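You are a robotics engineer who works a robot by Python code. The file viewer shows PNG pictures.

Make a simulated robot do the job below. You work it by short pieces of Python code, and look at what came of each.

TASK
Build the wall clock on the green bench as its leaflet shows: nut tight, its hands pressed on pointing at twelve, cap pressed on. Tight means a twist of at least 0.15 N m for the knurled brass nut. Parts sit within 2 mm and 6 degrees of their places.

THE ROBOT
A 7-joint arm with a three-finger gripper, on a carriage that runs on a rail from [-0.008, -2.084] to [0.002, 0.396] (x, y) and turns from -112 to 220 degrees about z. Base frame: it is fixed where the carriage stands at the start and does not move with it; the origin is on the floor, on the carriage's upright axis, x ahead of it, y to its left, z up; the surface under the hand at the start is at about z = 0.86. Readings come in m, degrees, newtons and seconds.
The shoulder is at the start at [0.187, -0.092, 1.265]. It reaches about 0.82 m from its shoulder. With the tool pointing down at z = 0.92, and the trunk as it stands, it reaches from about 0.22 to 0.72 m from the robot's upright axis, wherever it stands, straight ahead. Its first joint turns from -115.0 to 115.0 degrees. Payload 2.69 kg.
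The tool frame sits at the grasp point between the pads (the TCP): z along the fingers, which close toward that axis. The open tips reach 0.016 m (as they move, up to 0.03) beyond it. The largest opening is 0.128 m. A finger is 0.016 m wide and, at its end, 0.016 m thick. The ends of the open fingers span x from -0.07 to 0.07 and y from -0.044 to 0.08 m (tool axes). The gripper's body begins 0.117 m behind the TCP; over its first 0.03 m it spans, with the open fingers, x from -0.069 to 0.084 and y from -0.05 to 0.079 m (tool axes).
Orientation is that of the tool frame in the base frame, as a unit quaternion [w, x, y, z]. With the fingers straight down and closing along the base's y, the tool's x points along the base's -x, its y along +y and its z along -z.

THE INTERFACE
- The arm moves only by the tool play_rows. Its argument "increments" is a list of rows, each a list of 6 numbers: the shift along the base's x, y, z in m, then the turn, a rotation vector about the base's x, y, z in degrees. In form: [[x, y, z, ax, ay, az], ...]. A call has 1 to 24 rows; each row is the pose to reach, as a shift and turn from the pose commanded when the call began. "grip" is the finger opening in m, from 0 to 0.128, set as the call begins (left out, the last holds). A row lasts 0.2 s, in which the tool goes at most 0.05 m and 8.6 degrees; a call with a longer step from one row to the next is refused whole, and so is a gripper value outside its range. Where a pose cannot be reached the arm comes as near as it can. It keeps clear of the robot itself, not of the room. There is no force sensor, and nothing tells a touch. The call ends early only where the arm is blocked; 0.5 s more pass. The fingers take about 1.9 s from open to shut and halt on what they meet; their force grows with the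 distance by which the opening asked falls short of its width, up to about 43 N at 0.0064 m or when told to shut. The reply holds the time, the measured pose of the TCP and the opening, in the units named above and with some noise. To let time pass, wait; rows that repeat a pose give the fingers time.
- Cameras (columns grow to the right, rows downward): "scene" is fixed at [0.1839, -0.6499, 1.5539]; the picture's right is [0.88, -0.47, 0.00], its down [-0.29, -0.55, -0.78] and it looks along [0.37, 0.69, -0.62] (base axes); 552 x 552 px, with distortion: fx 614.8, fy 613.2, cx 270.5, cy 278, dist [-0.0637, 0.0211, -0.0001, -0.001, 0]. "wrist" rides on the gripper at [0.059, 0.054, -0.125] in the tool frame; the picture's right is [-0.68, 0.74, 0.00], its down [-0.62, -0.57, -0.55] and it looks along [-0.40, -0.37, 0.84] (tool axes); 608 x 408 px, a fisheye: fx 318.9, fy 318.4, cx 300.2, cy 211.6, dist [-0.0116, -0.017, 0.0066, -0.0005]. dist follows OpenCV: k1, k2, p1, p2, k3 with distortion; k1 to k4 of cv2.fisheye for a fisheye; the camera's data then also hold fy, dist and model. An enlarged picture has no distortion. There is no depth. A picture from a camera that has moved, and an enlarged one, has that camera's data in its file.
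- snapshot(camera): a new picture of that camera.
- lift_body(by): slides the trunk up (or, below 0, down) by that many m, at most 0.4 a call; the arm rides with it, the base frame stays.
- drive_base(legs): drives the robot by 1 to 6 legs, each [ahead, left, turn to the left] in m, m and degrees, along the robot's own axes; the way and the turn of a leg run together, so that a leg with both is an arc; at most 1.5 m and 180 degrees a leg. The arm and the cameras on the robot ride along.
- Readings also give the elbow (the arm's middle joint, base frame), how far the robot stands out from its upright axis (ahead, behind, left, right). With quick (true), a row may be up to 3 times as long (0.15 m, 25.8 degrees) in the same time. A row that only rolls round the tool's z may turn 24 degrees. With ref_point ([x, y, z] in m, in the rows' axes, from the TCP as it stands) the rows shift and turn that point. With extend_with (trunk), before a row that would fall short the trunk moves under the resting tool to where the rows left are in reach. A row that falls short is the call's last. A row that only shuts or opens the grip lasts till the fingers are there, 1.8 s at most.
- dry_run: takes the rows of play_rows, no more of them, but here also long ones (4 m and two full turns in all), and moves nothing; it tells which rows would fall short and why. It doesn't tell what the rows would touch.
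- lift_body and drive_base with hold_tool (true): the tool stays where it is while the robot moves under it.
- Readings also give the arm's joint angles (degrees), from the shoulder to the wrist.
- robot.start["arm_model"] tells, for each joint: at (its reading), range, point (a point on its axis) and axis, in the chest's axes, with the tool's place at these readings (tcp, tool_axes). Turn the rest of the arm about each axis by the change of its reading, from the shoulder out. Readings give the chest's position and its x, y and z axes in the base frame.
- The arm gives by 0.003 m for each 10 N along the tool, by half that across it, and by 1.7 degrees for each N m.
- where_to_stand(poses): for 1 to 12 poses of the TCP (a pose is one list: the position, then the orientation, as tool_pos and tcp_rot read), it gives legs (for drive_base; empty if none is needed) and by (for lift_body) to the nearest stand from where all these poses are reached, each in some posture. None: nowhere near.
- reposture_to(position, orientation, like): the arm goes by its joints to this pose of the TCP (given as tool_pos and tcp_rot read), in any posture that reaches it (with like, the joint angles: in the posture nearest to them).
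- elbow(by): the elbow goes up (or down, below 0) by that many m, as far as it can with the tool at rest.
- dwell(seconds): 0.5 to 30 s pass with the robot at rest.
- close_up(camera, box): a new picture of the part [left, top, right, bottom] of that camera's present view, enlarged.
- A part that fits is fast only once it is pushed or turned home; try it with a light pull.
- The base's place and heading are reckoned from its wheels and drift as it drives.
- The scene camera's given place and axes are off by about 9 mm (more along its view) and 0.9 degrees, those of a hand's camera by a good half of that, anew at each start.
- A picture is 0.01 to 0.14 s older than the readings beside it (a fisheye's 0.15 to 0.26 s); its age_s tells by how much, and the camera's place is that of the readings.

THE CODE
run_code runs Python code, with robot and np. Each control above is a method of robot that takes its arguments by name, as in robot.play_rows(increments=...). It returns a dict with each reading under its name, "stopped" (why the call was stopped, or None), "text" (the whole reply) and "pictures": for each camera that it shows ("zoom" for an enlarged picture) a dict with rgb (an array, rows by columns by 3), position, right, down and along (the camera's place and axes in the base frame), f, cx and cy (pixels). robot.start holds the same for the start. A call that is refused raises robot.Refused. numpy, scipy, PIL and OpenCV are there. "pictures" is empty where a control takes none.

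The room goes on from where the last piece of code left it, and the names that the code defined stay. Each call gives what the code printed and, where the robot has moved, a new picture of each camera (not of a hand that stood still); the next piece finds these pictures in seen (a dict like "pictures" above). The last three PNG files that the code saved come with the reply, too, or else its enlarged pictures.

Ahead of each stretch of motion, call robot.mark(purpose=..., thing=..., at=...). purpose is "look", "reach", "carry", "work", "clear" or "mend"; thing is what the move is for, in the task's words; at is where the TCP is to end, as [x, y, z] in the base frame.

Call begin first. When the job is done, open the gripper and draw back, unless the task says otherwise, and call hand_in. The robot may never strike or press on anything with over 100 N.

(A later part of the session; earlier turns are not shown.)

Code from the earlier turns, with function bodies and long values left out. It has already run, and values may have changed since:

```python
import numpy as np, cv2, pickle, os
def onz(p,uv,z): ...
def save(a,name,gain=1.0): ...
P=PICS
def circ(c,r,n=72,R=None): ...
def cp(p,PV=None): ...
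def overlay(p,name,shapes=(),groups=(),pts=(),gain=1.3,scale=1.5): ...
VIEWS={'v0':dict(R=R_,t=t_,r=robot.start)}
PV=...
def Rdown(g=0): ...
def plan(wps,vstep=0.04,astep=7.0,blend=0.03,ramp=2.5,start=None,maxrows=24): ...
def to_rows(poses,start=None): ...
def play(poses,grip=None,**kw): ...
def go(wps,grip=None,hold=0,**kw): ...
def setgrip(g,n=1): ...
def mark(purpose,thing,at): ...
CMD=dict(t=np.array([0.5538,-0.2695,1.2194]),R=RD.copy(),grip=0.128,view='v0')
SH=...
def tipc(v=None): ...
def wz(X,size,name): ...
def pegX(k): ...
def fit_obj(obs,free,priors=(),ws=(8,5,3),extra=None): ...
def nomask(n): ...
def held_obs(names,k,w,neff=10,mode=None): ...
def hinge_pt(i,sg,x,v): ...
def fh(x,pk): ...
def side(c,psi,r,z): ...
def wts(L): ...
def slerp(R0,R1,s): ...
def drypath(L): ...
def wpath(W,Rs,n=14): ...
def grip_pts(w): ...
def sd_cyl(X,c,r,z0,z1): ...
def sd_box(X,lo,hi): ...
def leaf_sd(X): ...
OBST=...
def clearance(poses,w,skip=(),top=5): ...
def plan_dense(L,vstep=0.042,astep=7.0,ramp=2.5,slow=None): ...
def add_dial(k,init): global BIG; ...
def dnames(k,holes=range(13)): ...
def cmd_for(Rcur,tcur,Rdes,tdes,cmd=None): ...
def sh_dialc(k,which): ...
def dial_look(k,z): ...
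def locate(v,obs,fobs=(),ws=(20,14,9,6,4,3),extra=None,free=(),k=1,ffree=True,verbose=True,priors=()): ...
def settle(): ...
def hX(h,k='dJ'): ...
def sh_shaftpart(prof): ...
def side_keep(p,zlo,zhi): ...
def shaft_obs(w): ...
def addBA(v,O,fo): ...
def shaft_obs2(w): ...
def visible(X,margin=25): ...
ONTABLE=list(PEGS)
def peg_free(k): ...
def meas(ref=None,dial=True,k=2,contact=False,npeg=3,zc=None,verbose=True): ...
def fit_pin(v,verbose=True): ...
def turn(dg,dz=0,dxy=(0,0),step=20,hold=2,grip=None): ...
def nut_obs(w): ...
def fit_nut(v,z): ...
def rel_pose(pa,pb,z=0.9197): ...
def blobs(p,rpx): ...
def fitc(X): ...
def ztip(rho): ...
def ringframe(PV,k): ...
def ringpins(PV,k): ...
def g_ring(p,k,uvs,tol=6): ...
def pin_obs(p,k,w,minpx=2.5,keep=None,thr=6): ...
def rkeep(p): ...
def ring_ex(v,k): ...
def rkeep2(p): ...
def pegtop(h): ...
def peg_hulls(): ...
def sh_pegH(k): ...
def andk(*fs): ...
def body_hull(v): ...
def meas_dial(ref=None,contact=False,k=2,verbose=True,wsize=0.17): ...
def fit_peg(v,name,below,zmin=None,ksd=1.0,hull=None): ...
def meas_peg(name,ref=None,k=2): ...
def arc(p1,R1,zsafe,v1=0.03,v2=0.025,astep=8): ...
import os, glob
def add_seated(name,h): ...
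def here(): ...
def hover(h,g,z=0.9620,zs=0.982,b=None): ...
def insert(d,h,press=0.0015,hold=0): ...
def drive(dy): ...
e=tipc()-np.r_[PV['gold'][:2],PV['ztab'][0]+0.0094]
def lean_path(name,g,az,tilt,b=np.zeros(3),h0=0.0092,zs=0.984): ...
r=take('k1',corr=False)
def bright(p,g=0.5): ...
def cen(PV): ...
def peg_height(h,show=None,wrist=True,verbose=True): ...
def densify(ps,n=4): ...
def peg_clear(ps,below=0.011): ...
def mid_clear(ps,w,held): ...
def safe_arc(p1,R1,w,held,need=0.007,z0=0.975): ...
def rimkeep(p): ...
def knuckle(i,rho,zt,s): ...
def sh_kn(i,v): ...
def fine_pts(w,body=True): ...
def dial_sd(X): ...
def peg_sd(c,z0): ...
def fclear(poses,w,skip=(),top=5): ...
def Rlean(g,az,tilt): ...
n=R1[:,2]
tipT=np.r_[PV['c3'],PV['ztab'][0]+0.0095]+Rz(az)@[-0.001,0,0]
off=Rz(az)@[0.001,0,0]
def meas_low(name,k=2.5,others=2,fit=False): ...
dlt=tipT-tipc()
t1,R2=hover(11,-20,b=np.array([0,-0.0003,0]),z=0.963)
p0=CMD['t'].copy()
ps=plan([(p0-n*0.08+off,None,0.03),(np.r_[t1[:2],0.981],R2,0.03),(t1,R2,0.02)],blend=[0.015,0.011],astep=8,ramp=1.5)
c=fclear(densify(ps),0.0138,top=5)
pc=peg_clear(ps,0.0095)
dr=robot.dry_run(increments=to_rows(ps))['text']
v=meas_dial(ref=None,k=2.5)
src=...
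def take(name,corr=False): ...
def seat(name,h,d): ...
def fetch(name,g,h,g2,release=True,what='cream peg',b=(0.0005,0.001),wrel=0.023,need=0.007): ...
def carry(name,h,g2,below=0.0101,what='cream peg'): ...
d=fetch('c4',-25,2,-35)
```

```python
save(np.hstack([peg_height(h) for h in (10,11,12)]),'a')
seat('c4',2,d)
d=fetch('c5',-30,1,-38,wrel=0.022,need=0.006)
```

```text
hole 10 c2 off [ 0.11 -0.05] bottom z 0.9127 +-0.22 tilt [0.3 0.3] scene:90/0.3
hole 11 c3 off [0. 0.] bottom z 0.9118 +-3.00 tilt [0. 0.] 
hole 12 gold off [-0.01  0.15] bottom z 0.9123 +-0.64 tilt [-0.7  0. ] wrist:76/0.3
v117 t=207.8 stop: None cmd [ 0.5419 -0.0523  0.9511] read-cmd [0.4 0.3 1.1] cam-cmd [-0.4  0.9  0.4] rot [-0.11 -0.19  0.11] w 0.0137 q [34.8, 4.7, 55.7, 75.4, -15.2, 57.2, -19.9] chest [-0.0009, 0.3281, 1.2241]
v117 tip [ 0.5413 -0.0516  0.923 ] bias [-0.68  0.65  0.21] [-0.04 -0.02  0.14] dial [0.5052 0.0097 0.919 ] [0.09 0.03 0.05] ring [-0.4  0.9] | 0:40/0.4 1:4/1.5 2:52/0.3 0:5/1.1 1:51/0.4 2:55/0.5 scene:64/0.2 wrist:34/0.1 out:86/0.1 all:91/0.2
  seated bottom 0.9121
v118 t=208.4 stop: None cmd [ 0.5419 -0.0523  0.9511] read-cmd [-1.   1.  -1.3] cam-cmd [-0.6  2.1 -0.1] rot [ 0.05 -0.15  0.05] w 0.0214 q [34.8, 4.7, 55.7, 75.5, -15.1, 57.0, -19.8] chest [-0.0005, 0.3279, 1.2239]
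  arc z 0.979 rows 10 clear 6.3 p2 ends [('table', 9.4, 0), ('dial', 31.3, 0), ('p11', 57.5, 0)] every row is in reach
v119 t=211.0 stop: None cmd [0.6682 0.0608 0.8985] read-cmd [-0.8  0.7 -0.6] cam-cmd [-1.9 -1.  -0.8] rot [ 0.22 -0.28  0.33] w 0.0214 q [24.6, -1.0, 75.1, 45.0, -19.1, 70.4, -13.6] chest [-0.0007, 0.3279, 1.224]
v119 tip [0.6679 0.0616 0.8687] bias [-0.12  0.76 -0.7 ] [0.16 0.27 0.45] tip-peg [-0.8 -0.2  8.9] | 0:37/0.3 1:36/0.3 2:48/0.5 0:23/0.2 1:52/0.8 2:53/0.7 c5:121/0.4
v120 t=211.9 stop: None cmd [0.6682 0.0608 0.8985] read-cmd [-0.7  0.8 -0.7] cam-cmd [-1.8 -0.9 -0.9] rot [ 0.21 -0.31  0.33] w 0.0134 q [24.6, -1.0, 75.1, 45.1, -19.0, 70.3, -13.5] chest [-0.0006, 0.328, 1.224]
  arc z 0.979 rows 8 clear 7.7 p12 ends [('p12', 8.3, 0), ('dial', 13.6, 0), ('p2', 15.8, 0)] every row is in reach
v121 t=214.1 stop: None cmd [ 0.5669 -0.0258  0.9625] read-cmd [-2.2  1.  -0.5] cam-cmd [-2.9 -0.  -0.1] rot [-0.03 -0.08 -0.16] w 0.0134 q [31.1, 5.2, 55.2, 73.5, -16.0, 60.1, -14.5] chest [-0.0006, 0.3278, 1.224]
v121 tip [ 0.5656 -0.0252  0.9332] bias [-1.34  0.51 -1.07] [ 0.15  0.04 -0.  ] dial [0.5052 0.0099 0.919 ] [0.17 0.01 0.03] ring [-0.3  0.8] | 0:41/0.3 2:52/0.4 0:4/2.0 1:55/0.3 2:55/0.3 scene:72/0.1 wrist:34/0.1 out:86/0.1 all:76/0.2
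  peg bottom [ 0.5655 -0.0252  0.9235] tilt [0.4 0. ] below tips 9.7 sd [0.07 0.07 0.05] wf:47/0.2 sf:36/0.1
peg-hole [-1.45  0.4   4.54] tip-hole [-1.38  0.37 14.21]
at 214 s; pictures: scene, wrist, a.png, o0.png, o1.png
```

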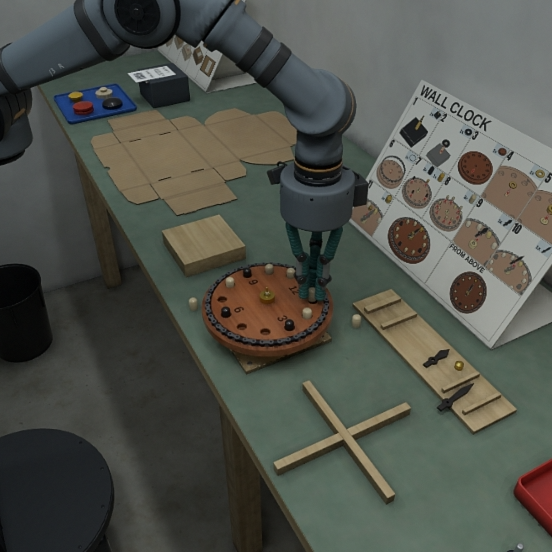

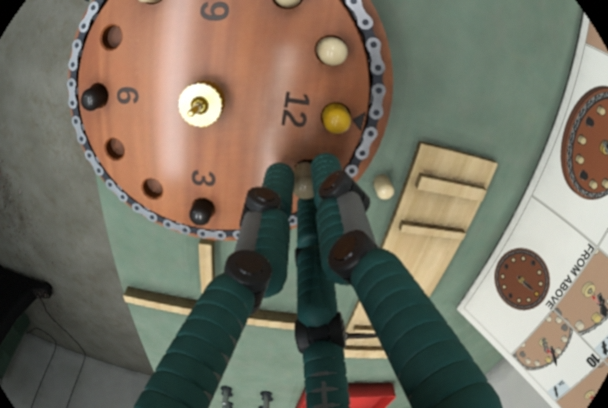

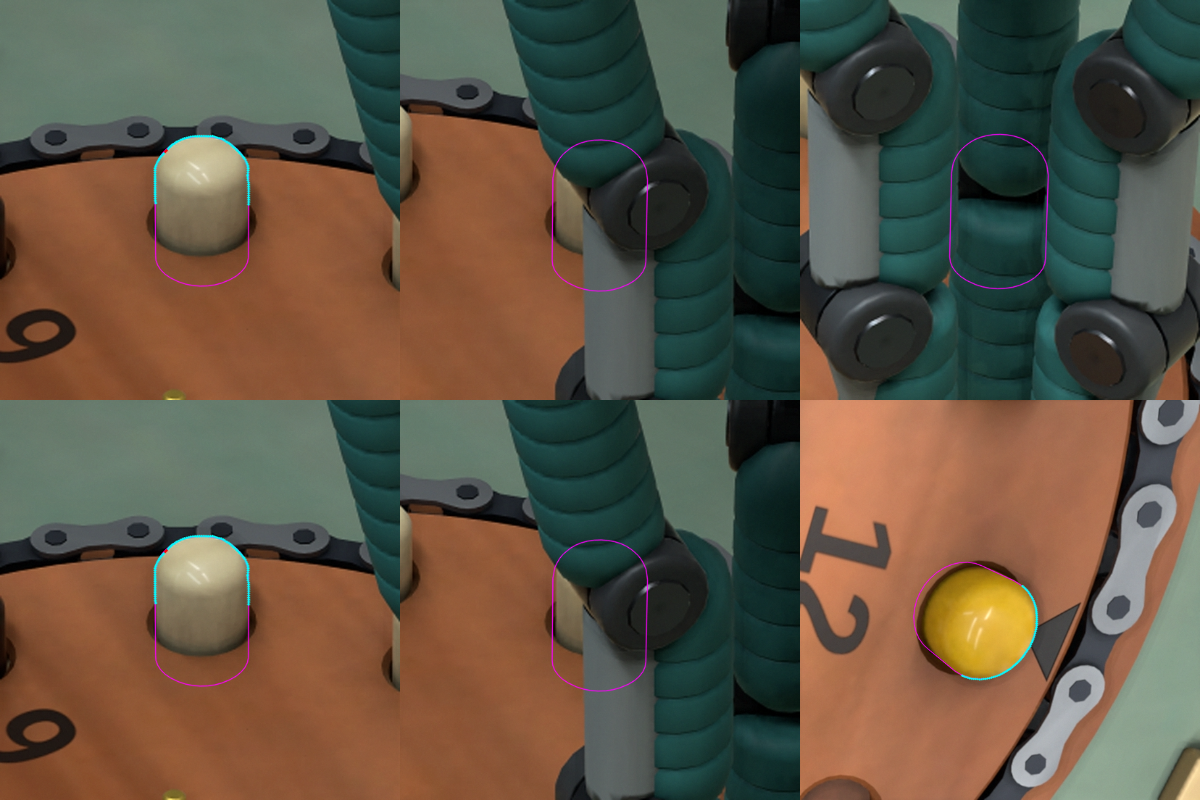

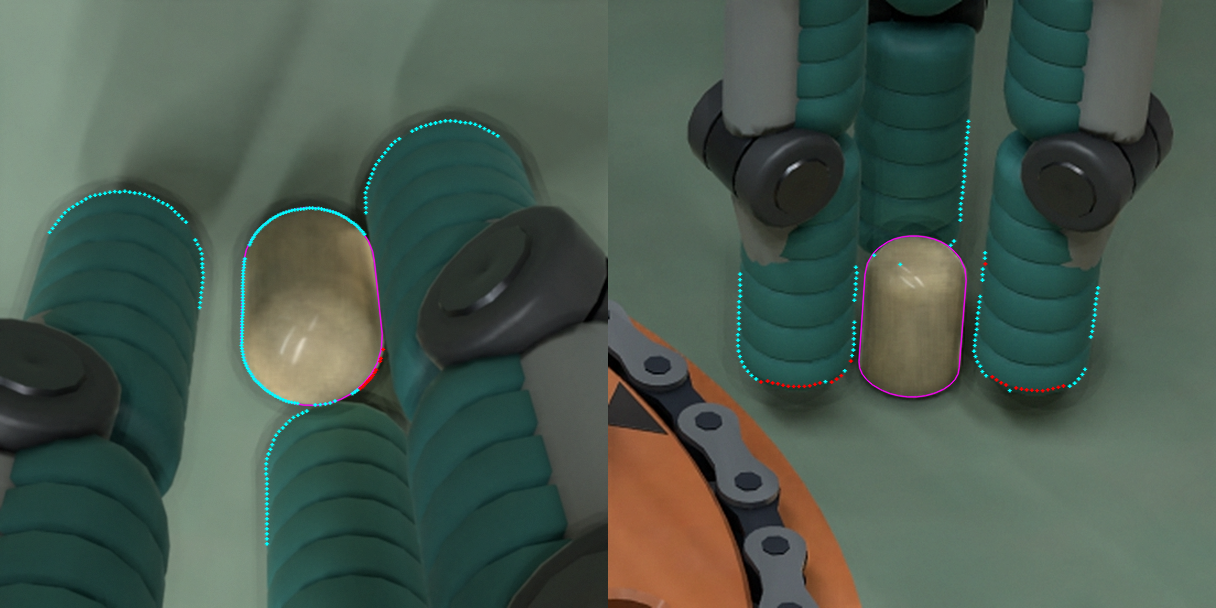

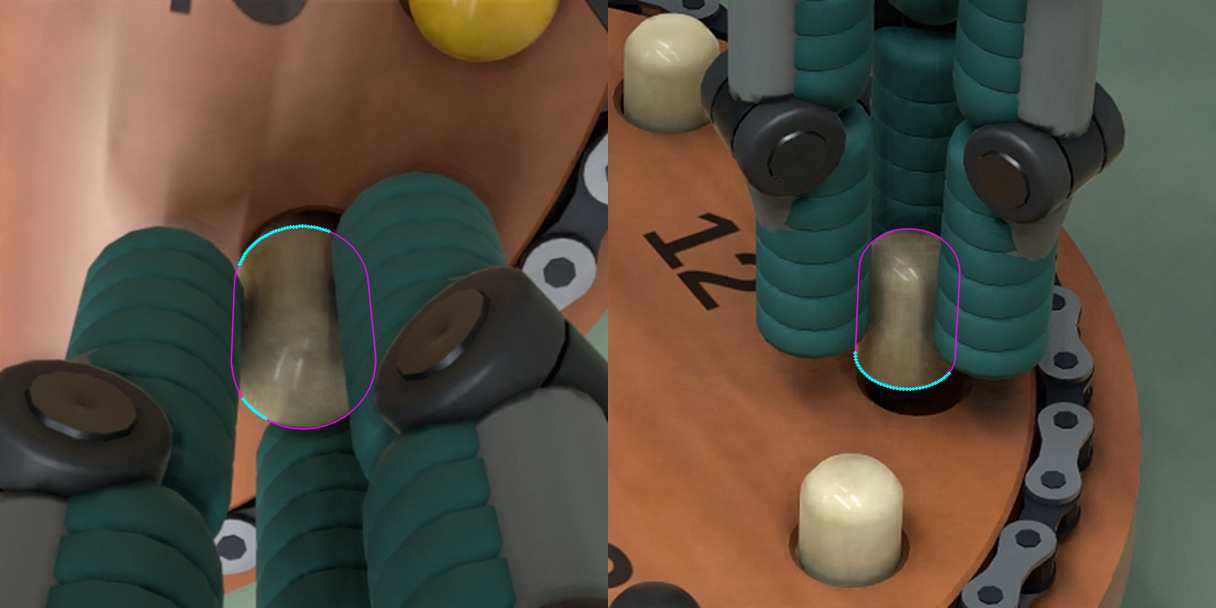

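```python
seat('c5',1,d)
for g in (25,33,41,49):
    print(g,fclear([(np.r_[PV['c7'],z],Rdown(g)) for z in np.arange(0.8985,0.97,0.004)],0.022,top=3))
for g,tl in ((-30,0),(-30,2),(-30,4)):
    R=Rlean(g,-31,tl); t=np.r_[PV['c6'],0.869]-R[:,2]*0.0293
    print(tl,robot.dry_run(increments=to_rows([(t-R[:,2]*0.07,R),(t,R)]))['text'][:200],fclear([(t-R[:,2]*s,R) for s in np.arange(0,0.07,0.004)],0.022,top=3))
print(PV['f_v0'],VIEWS['v0']['r']['width'],[(k,VIEWS[k[2:]]['r']['width'],PV[k]) for k in PV if k.startswith('f_v') and VIEWS[k[2:]]['r']['width']>0.05])
print(OBST['plate'](np.array([[0.5,0.09,0.863],[0.59,0.05,0.863],[0.5,0.05,0.875]])))
```

```text
v122 t=215.4 stop: None cmd [ 0.5684 -0.0262  0.9498] read-cmd [-0.7 -0.8  0. ] cam-cmd [-0.6  1.2  1.2] rot [ 0.17 -0.17 -0.16] w 0.0134 q [31.1, 5.3, 57.1, 72.4, -15.7, 59.1, -14.1] chest [-0.0009, 0.3282, 1.224]
v122 tip [ 0.5676 -0.0262  0.922 ] bias [-0.83 -0.11  0.43] [ 0.17 -0.1  -0.02] dial [0.5055 0.0097 0.919 ] [0.05 0.02 0.04] ring [-0.4  0.9] | 0:41/0.3 2:52/0.4 0:5/2.4 1:52/0.4 2:55/0.7 scene:70/0.1 wrist:34/0.1 out:86/0.2 all:69/0.2
  seated bottom 0.9123
25 [('dial', 2.4, 0), ('c7', 4.0, 0), ('table', 9.5, 0)]
33 [('c7', 4.0, 0), ('dial', 5.7, 0), ('table', 9.5, 0)]
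41 [('c7', 4.0, 0), ('table', 9.5, 0), ('dial', 9.5, 0)]
49 [('c7', 4.0, 0), ('dial', 6.0, 0), ('table', 9.5, 0)]
0 would fall short: row 1, 2 (row 1: the arm is stretched; short by 0.008 m and 1.0 degrees; no clear posture reaches the last pose from here; it does with the tool turned by [4.0, -14.0, 0.0] degrees a [('c6', 4.0, 0), ('dial', 6.7, 0), ('table', 9.3, 0)]
2 every row is in reach [('c6', 3.9, 1), ('dial', 5.2, 1), ('table', 8.5, 0)]
4 every row is in reach [('c6', 3.6, 1), ('dial', 3.7, 1), ('table', 7.8, 0)]
[0.0722 0.0159 0.0227] 0.128 [('f_v0', 0.128, array([0.0722, 0.0159, 0.0227])), ('f_v1', 0.128, array([0.0722, 0.016 , 0.005 ]))]
[0.005  0.01   0.0075]
at 215 s; pictures: scene, wrist, 947_zoom.png, 948_zoom.png, 949_zoom.png
```

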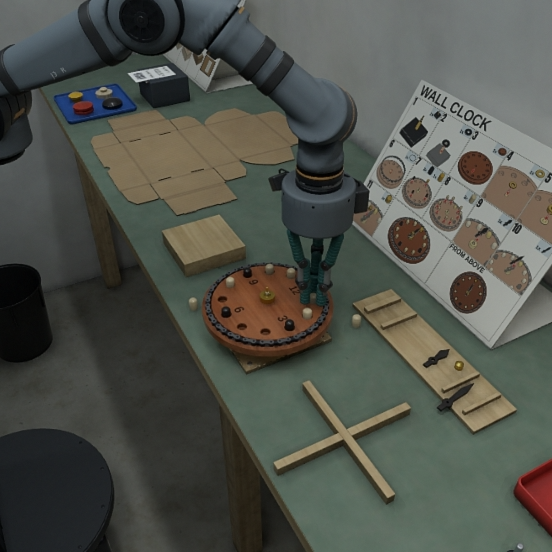

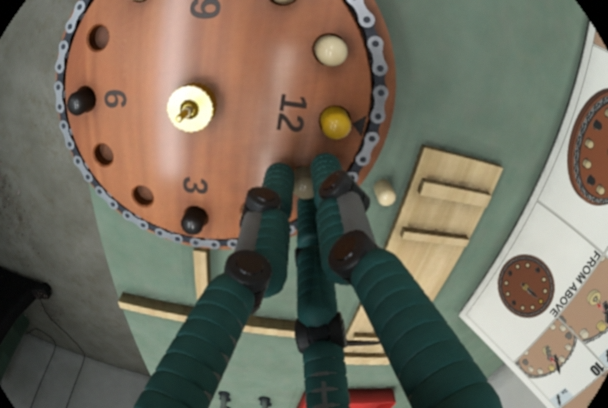

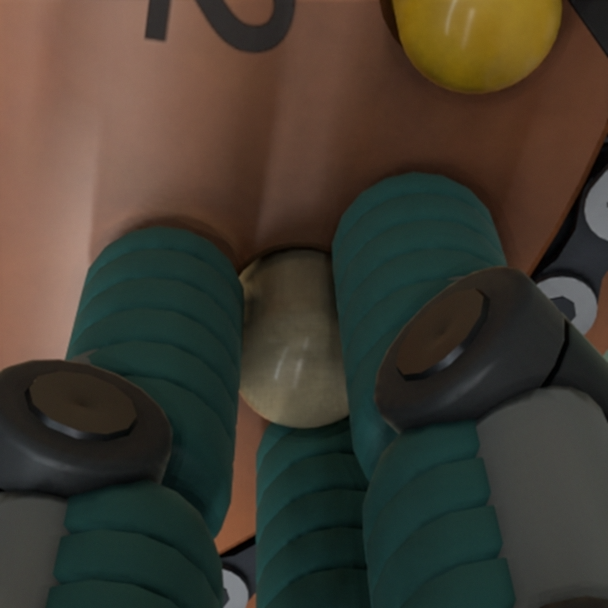

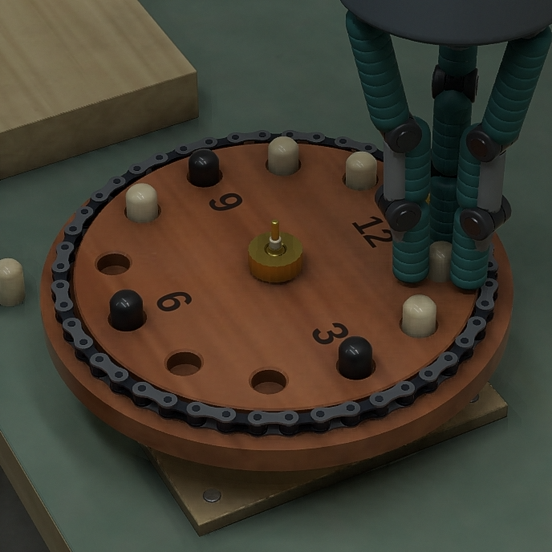

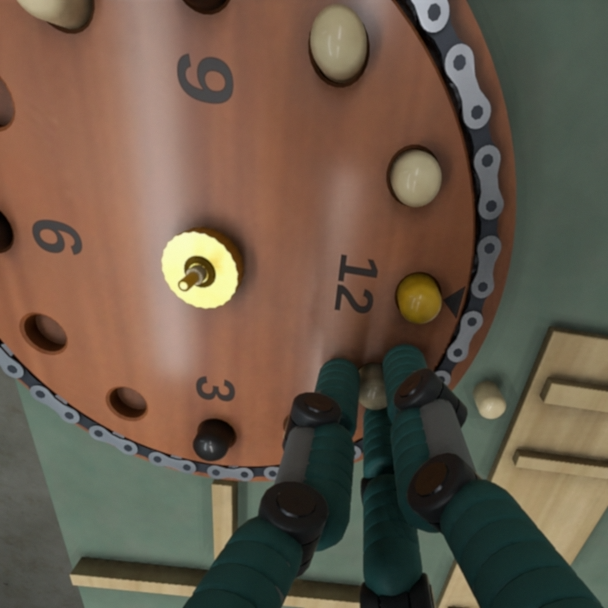

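```python
R1=Rlean(-5,-31,3.5); n=R1[:,2]; tipT=np.r_[PV['c6'],PV['ztab'][0]+0.0092]+[0.0003,-0.0002,0]; tT=tipT-n*0.0292-[-0.0008,0.0006,-0.0007]
p0=CMD['t'].copy()
ps=plan([(np.r_[p0[:2],0.979],None,0.025),(tT-n*0.07,R1,0.04),(tT,R1,0.025)],blend=[0.014,0.018],astep=8,ramp=2)
c=fclear(densify(ps),0.022,top=6,skip=('p1',)); dr=robot.dry_run(increments=to_rows(ps))['text']; print(len(ps),c,fclear(densify(ps),0.022,top=1),dr)
assert c[0][1]>3 and dr.startswith('every')
mark('clear','peg in its hole',np.r_[p0[:2],0.975]); setgrip(0.022)
mark('reach','cream peg',tT); play(ps+[ps[-1]]*2)
v=meas_peg('c6',ref=None,k=2.5); os.replace('o1.png','o0.png')
e=tipc()-tipT; print(e*1000); assert np.abs(e).max()<0.0035
if e[2]>0.0012 or e[2]<-0.0014 or np.linalg.norm(e[:2])>0.0025: play([(CMD['t']-e,CMD['R'].copy())]); e=e*0
r=take('c6'); assert 0.0125<r['width']<0.015
t1,R2=hover(5,-15,b=np.array([-0.0005,0.0003,0]),z=0.9625); p0=CMD['t'].copy()
ps=plan([(p0-n*0.088,None,0.03),(np.r_[t1[:2],0.984],R2,0.045),(t1,R2,0.025)],blend=[0.022,0.012],astep=8,ramp=2)
c=fclear(densify(ps),0.0138,top=5); pc=peg_clear(ps,0.0105); dr=robot.dry_run(increments=to_rows(ps))['text']; print(len(ps),c,pc,dr)
assert c[0][1]>5 and dr.startswith('every') and all(x[1]>7 for x in pc if x[0] not in('table','dial'))
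mark('carry','cream peg to hole 5',np.r_[t1[:2],0.949])
r=play(ps+[ps[-1]]*2); assert r['width']>0.012
v=meas_dial(ref=None,k=2.5); d=fit_peg(v,'c6',0.0101+e[2])
print('peg-hole',((d[:3]-hX(5))*1000).round(2),'tip-hole',((tipc(v)-hX(5))*1000).round(2))
```

```text
10 [('dial', 1.7, 0), ('c6', 3.4, 39), ('p12', 5.4, 0), ('table', 8.9, 39), ('p2', 13.8, 8), ('puck', 15.9, 0)] [('dial', 1.7, 0)] every row is in reach
Traceback (most recent call last):
  File "code143", line 5, in <module>
    assert c[0][1]>3 and dr.startswith('every')
           ^^^^^^^^^^^^^^^^^^^^^^^^^^^^^^^^^^^^
AssertionError
at 215 s; pictures: scene, wrist
```

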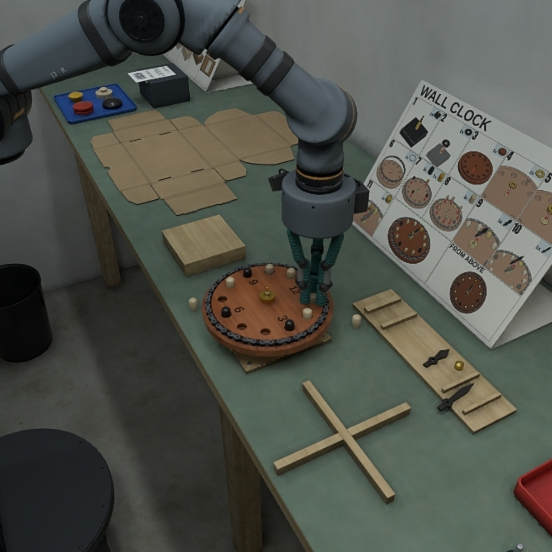

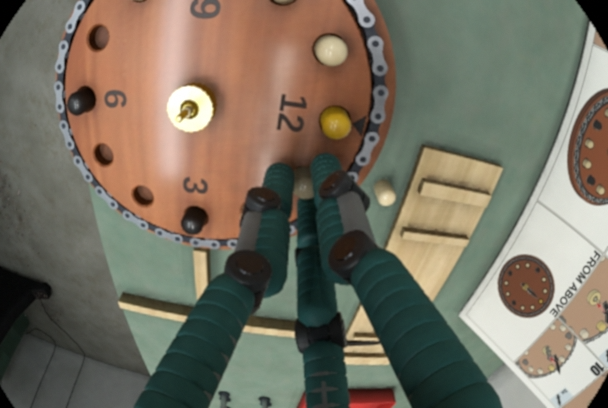

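```python
c=fclear(densify(ps)[8:],0.022,top=6); print(c)
assert c[0][1]>3
mark('clear','peg in its hole',np.r_[p0[:2],0.975]); setgrip(0.022)
mark('reach','cream peg',tT); play(ps+[ps[-1]]*2)
v=meas_peg('c6',ref=None,k=2.5); os.replace('o1.png','o0.png')
e=tipc()-tipT; print(e*1000); assert np.abs(e).max()<0.0035
if e[2]>0.0012 or e[2]<-0.0014 or np.linalg.norm(e[:2])>0.0025: play([(CMD['t']-e,CMD['R'].copy())]); e=e*0
r=take('c6'); assert 0.0125<r['width']<0.015
t1,R2=hover(5,-15,b=np.array([-0.0005,0.0003,0]),z=0.9625); p0=CMD['t'].copy()
for up,zs in ((0.088,0.984),(0.095,0.988),(0.1,0.994)):
    ps=plan([(p0-n*up+[0.005,-0.003,0],None,0.03),(np.r_[t1[:2],zs],R2,0.045),(t1,R2,0.025)],blend=[0.022,0.012],astep=8,ramp=2)
    c=fclear(densify(ps),0.0138,top=5); pc=peg_clear(ps,0.0105)
    ok=c[0][1]>5 and all(x[1]>7 for x in pc if x[0] not in('table','dial'))
    if ok: break
dr=robot.dry_run(increments=to_rows(ps))['text']; print(len(ps),c,pc,dr)
assert ok and dr.startswith('every')
mark('carry','cream peg to hole 5',np.r_[t1[:2],0.949])
r=play(ps+[ps[-1]]*2); assert r['width']>0.012
v=meas_dial(ref=None,k=2.5); d=fit_peg(v,'c6',0.0101+e[2])
print('peg-hole',((d[:3]-hX(5))*1000).round(2),'tip-hole',((tipc(v)-hX(5))*1000).round(2))
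```

```text
[('c6', 3.4, 31), ('table', 8.9, 31), ('p1', 12.2, 8), ('dial', 13.0, 28), ('p12', 13.1, 0), ('p2', 13.8, 0)]
v123 t=215.9 stop: None cmd [ 0.5684 -0.0262  0.9498] read-cmd [-0.7 -1.5 -0.3] cam-cmd [-2.1  0.5  1.6] rot [ 0.03 -0.13 -0.09] w 0.0216 q [31.0, 5.3, 57.1, 72.6, -15.6, 58.8, -14.1] chest [-0.0007, 0.3281, 1.224]
v124 t=218.4 stop: None cmd [ 0.6345 -0.0531  0.8988] read-cmd [-0.3  0.1 -0.1] cam-cmd [-1.8  0.5  0.5] rot [ 0.18 -0.07  0.34] w 0.0216 q [34.4, -1.0, 78.8, 36.7, -19.8, 71.9, -48.8] chest [-0.0006, 0.328, 1.224]
v124 tip [ 0.6348 -0.0537  0.8684] bias [-0.97  0.33 -1.41] [-0.03  0.4   0.57] tip-peg [-0.1 -0.5  8.6] | 0:33/0.3 1:37/0.1 2:48/0.6 1:49/0.6 2:39/0.6 c6:159/0.8
[-0.3747 -0.2703 -0.5849]
v125 t=219.1 stop: None cmd [ 0.6345 -0.0531  0.8988] read-cmd [-0.2 -0.  -0.3] cam-cmd [-1.7  0.4  0.4] rot [ 0.18 -0.08  0.34] w 0.0136 q [34.4, -1.0, 78.8, 36.7, -19.8, 71.9, -48.8] chest [-0.0006, 0.3279, 1.224]
10 [('p6', 11.1, 35), ('table', 11.5, 0), ('dial', 13.5, 39), ('shaft', 20.7, 27), ('p3', 23.6, 30)] [('table', 2.3, 0.0), ('dial', 3.5, 9.75), ('p3', 14.1, 6.5), ('p2', 14.3, 6.25), ('p1', 14.7, 5.5), ('puck', 17.7, 9.75), ('p6', 24.0, 8.75), ('nut', 29.1, 6.75)] every row is in reach
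v126 t=221.7 stop: None cmd [ 0.4444 -0.0262  0.9625] read-cmd [-0.5 -2.1 -0.8] cam-cmd [ 0.  -0.3 -0.5] rot [ 0.33 -0.29  0.25] w 0.0136 q [46.5, -5.1, 40.3, 107.3, -9.2, 37.7, -36.7] chest [0.0008, 0.3278, 1.2239]
v126 tip [ 0.4446 -0.027   0.9327] bias [ 0.11 -0.97 -1.48] [ 0.53 -0.25  0.42] dial [0.5056 0.0096 0.919 ] [-0.01  0.    0.02] ring [-0.5  0.7] | 0:40/0.4 2:52/0.4 0:4/2.0 1:54/0.2 2:53/0.3 scene:72/0.2 wrist:36/0.3 out:86/0.3 all:54/0.6
  peg bottom [ 0.4446 -0.0268  0.9234] tilt [ 1.3 -0.2] below tips 9.3 sd [0.07 0.08 0.06] wf:47/0.2 sf:31/0.1
peg-hole [ 0.66 -0.83  4.33] tip-hole [ 0.72 -1.   13.68]
at 222 s; pictures: scene, wrist, o0.png, o1.png
```

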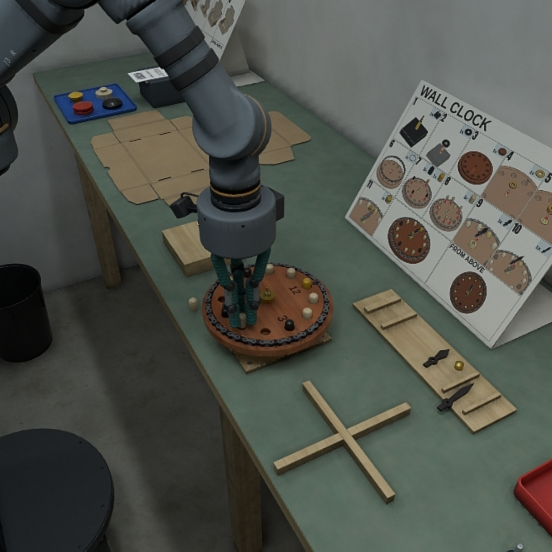

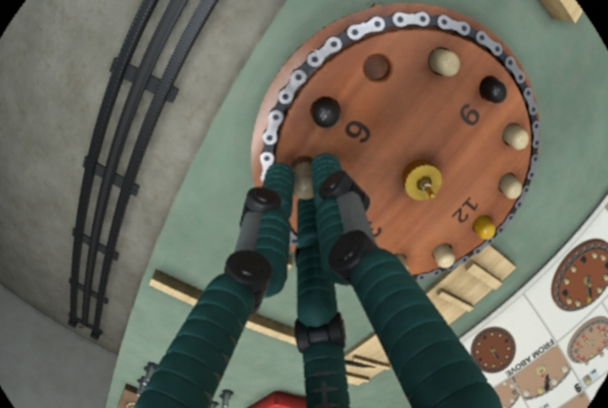

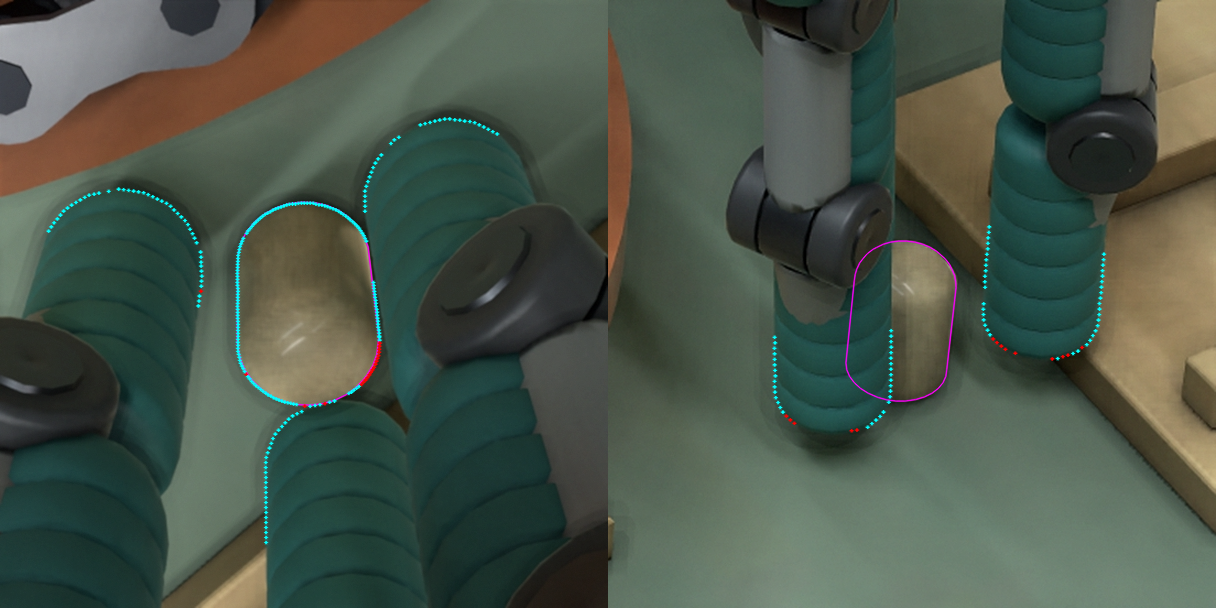

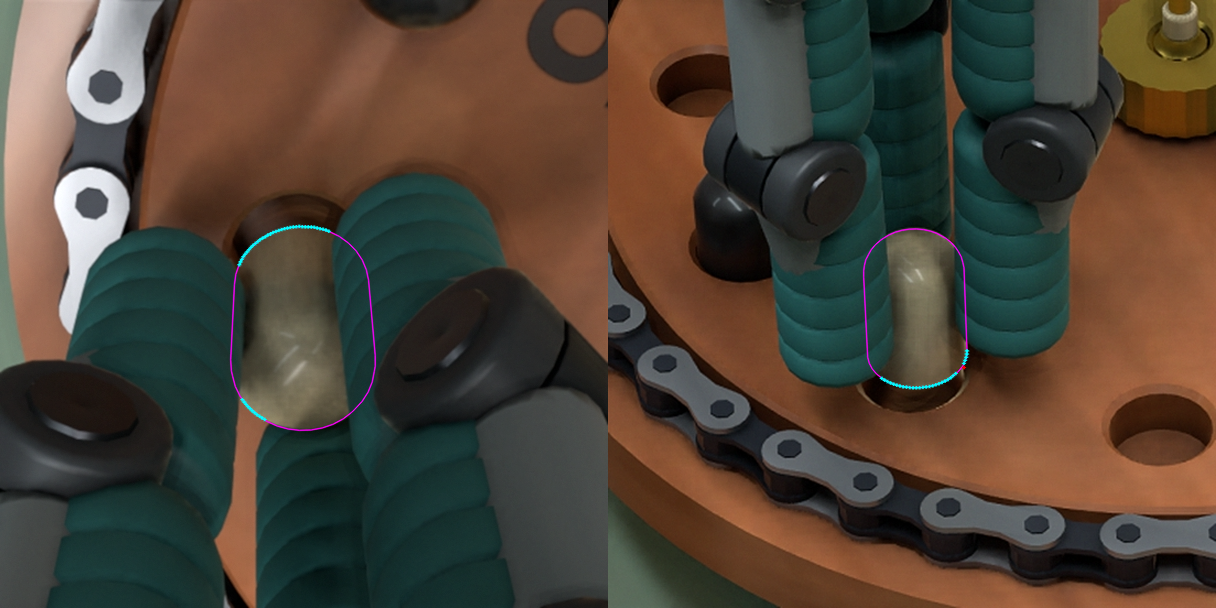

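```python
src='''
def mid_clear(ps,w,held):
    D=densify(ps); a,b=CMD['t'],ps[-1][0]; gp=fine_pts(w); best=(1,None)
    if held: gp=np.vstack([gp,circ([0,0,0.0283+0.011],0.007,12)])
    for t,R in D:
        if min(np.linalg.norm((t-a)[:2]),np.linalg.norm((t-b)[:2]))<0.002: continue
        X=gp@R.T+t
        for k,f in OBST.items():
            dd=f(X).min()
            if dd<best[0]: best=(dd,k)
    return best
'''
open('lib8.py','a').write(src); exec(src)
seat('c6',5,d)
d=fetch('c7',41,7,0,b=(0.0003,0.0),need=0.007)
```

```text
v127 t=222.7 stop: None cmd [ 0.4437 -0.0254  0.9499] read-cmd [-0.   0.1  0.4] cam-cmd [-1.3  0.1  0.6] rot [ 0.29 -0.21  0.18] w 0.0136 q [46.3, -5.0, 41.9, 107.9, -8.5, 35.3, -36.0] chest [0.0007, 0.3279, 1.2239]
v127 tip [ 0.4436 -0.0262  0.9222] bias [-0.19 -0.98  0.51] [ 0.33 -0.14  0.34] dial [0.5055 0.0096 0.919 ] [-0.1   0.    0.02] ring [-0.4  0.8] | 0:40/0.3 2:52/0.3 1:53/0.4 2:50/0.3 scene:70/0.1 wrist:36/0.1 out:86/0.2 all:51/0.6
  seated bottom 0.9129
v128 t=223.3 stop: None cmd [ 0.4437 -0.0254  0.9499] read-cmd [-0.   0.2  0.4] cam-cmd [-1.2  0.2  0.6] rot [ 0.28 -0.21  0.21] w 0.0227 q [46.3, -5.0, 41.8, 107.9, -8.6, 35.3, -36.0] chest [0.0007, 0.3279, 1.2239]
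  arc z 0.983 rows 14 clear 10.6 p6 ends [('dial', 8.4, 0), ('table', 9.4, 0), ('plate', 13.3, 0)] every row is in reach
v129 t=226.7 stop: None cmd [0.4161 0.1109 0.8985] read-cmd [-1.1 -0.3  0.3] cam-cmd [ 0.3 -1.1  1.1] rot [ 0.05 -0.02  0.02] w 0.0225 q [43.9, -20.0, 42.9, 135.2, -3.6, 2.2, -62.4] chest [0.0008, 0.3279, 1.2239]
v129 tip [0.4152 0.1118 0.8686] bias [-0.84  0.98 -0.71] [-0.11 -0.05  0.05] tip-peg [-1.1  0.9  8.8] | 0:37/0.3 1:24/1.0 2:44/0.4 0:31/0.1 1:16/0.6 2:38/0.2 c7:139/0.5
v130 t=227.7 stop: None cmd [0.4161 0.1109 0.8985] read-cmd [-1.3 -0.5  0.4] cam-cmd [ 0.1 -1.2  1.1] rot [ 0.04 -0.04  0.  ] w 0.0137 q [43.9, -20.0, 42.8, 135.2, -3.6, 2.2, -62.4] chest [0.0007, 0.3278, 1.2239]
  arc z 0.979 rows 11 clear 13.8 dial ends [('p6', 13.2, 0), ('dial', 13.6, 0), ('p8', 13.7, 0)] every row is in reach
v131 t=230.4 stop: None cmd [0.4439 0.0453 0.9625] read-cmd [ 0.9  0.7 -2. ] cam-cmd [-1.4 -0.2 -1.1] rot [ 0.22 -0.14  0.4 ] w 0.0137 q [42.2, -8.6, 34.9, 120.9, -6.9, 28.3, -41.4] chest [0.0008, 0.3279, 1.2239]
v131 tip [0.4432 0.0453 0.9329] bias [-0.73 -0.15 -1.29] [0.2  0.05 0.37] dial [0.5054 0.0097 0.919 ] [-0.06  0.01  0.02] ring [-0.3  0.7] | 0:40/0.4 2:52/0.4 1:58/0.5 2:53/0.5 scene:74/0.1 wrist:56/0.1 out:86/0.1 all:122/0.1
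  peg bottom [0.4433 0.0456 0.923 ] tilt [ 2.3 -0.5] below tips 9.9 sd [0.05 0.08 0.07] wf:48/0.2 sf:45/0.2
peg-hole [-0.56  0.25  3.95] tip-hole [-0.66 -0.06 13.89]
at 230 s; pictures: scene, wrist, o0.png, o1.png
```

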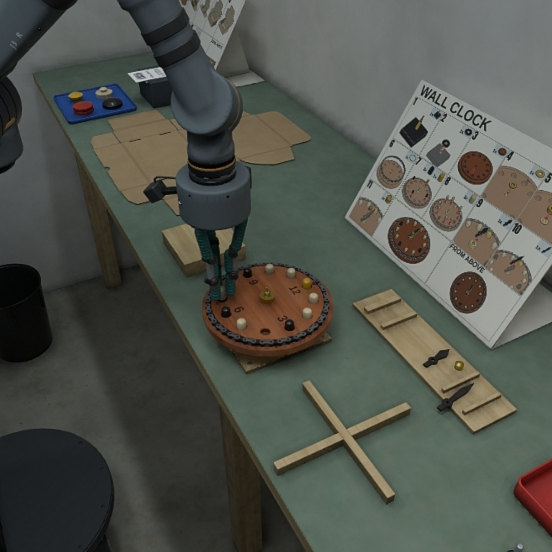

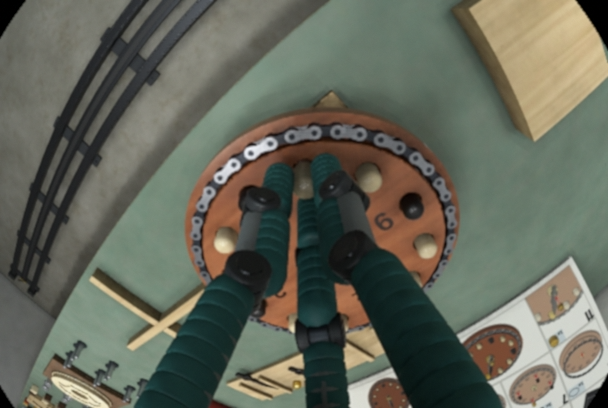

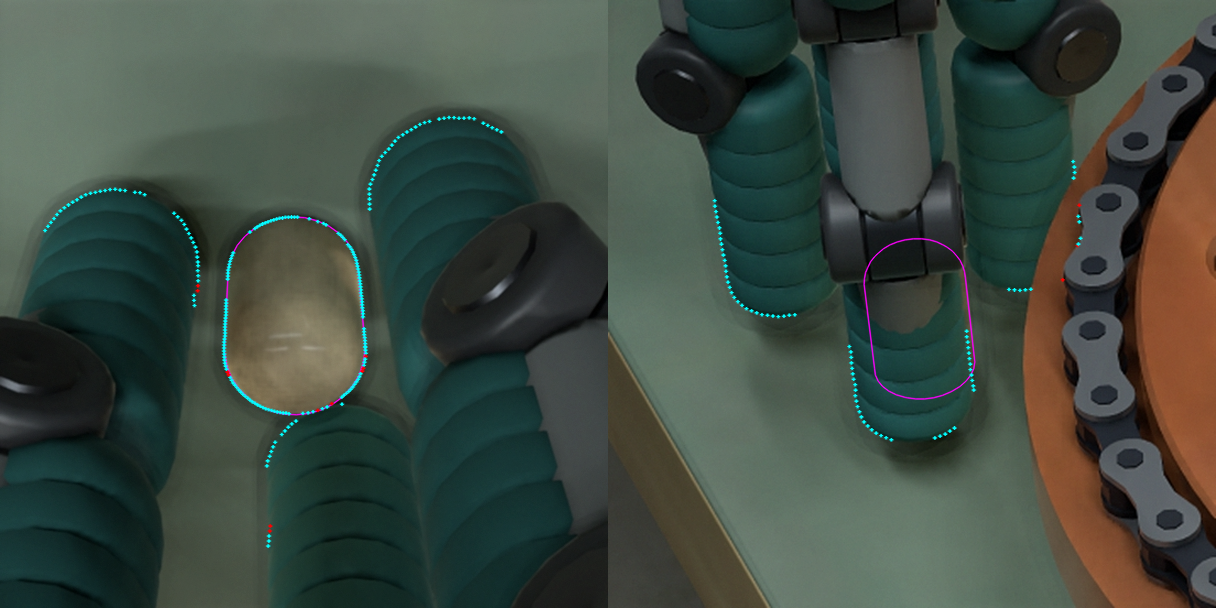

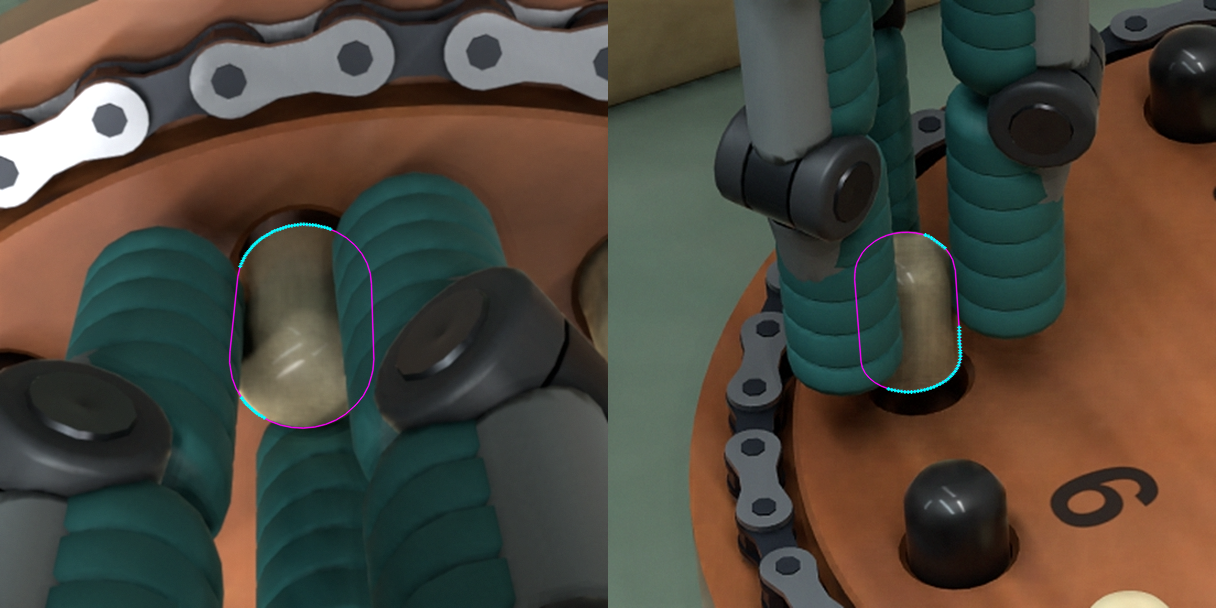

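```python
save(np.hstack([peg_height(h) for h in (5,1,2,11)]),'a')
seat('c7',7,d)
# jig plate's left edge and last peg from the stored low view
p=P['v107_plate']; print(onz(cp(p),[(0,327),(130,335),(300,346),(470,359)],PV['ztab'][0]))
save(overlay(p,None,[SH['c8'],np.array([[0.43,0.085,0.8598],[0.58,0.085,0.8598],[0.58,0.085,0.8675],[0.43,0.085,0.8675]])],gain=2.0,scale=1.8),'b')
old=PV['c8'].copy(); fit_obj({'v107_c8':['c8'],'v113_c8':['c8'],'v103_c8':['c8']},['c8']); print(old)
```

```text
hole 5 c6 off [-0.07  0.03] bottom z 0.9124 +-0.27 tilt [-0.1 -0.4] scene:94/0.4
hole 1 c5 off [ 0.18 -0.11] bottom z 0.9123 +-0.25 tilt [0.6 0.7] scene:91/0.4
hole 2 c4 off [ 0.07 -0.04] bottom z 0.9127 +-0.26 tilt [0.2 0.3] scene:95/0.3
hole 11 c3 off [ 0.15 -0.08] bottom z 0.9124 +-0.23 tilt [0.5 0.6] scene:90/0.4
v132 t=231.5 stop: None cmd [0.4445 0.0451 0.9503] read-cmd [-1.1 -1.3  0.1] cam-cmd [ 0.  -1.   0.1] rot [ 0.23 -0.08  0.3 ] w 0.0137 q [42.1, -8.5, 36.8, 120.8, -6.4, 26.1, -40.8] chest [0.0005, 0.328, 1.224]
v132 tip [0.4439 0.0455 0.9223] bias [-0.56  0.29  0.26] [0.22 0.13 0.46] dial [0.5054 0.0097 0.919 ] [-0.01  0.01  0.02] ring [-0.3  0.7] | 0:41/0.4 2:51/0.3 1:57/0.7 2:52/0.8 scene:72/0.1 wrist:56/0.1 out:86/0.1 all:116/0.1
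  seated bottom 0.9124
[[0.4311 0.0836 0.8598]
 [0.478  0.084  0.8598]
 [0.5324 0.0844 0.8598]
 [0.5803 0.0841 0.8598]]
{('v107_c8', 'c8'): (74, 0.55), ('v113_c8', 'c8'): (77, 0.47), ('v103_c8', 'c8'): (72, 0.35)}
c8 [0.5151 0.0954] [0.05 0.05]
[0.5151 0.0954]
at 232 s; pictures: scene, wrist, a.png, b.png
```

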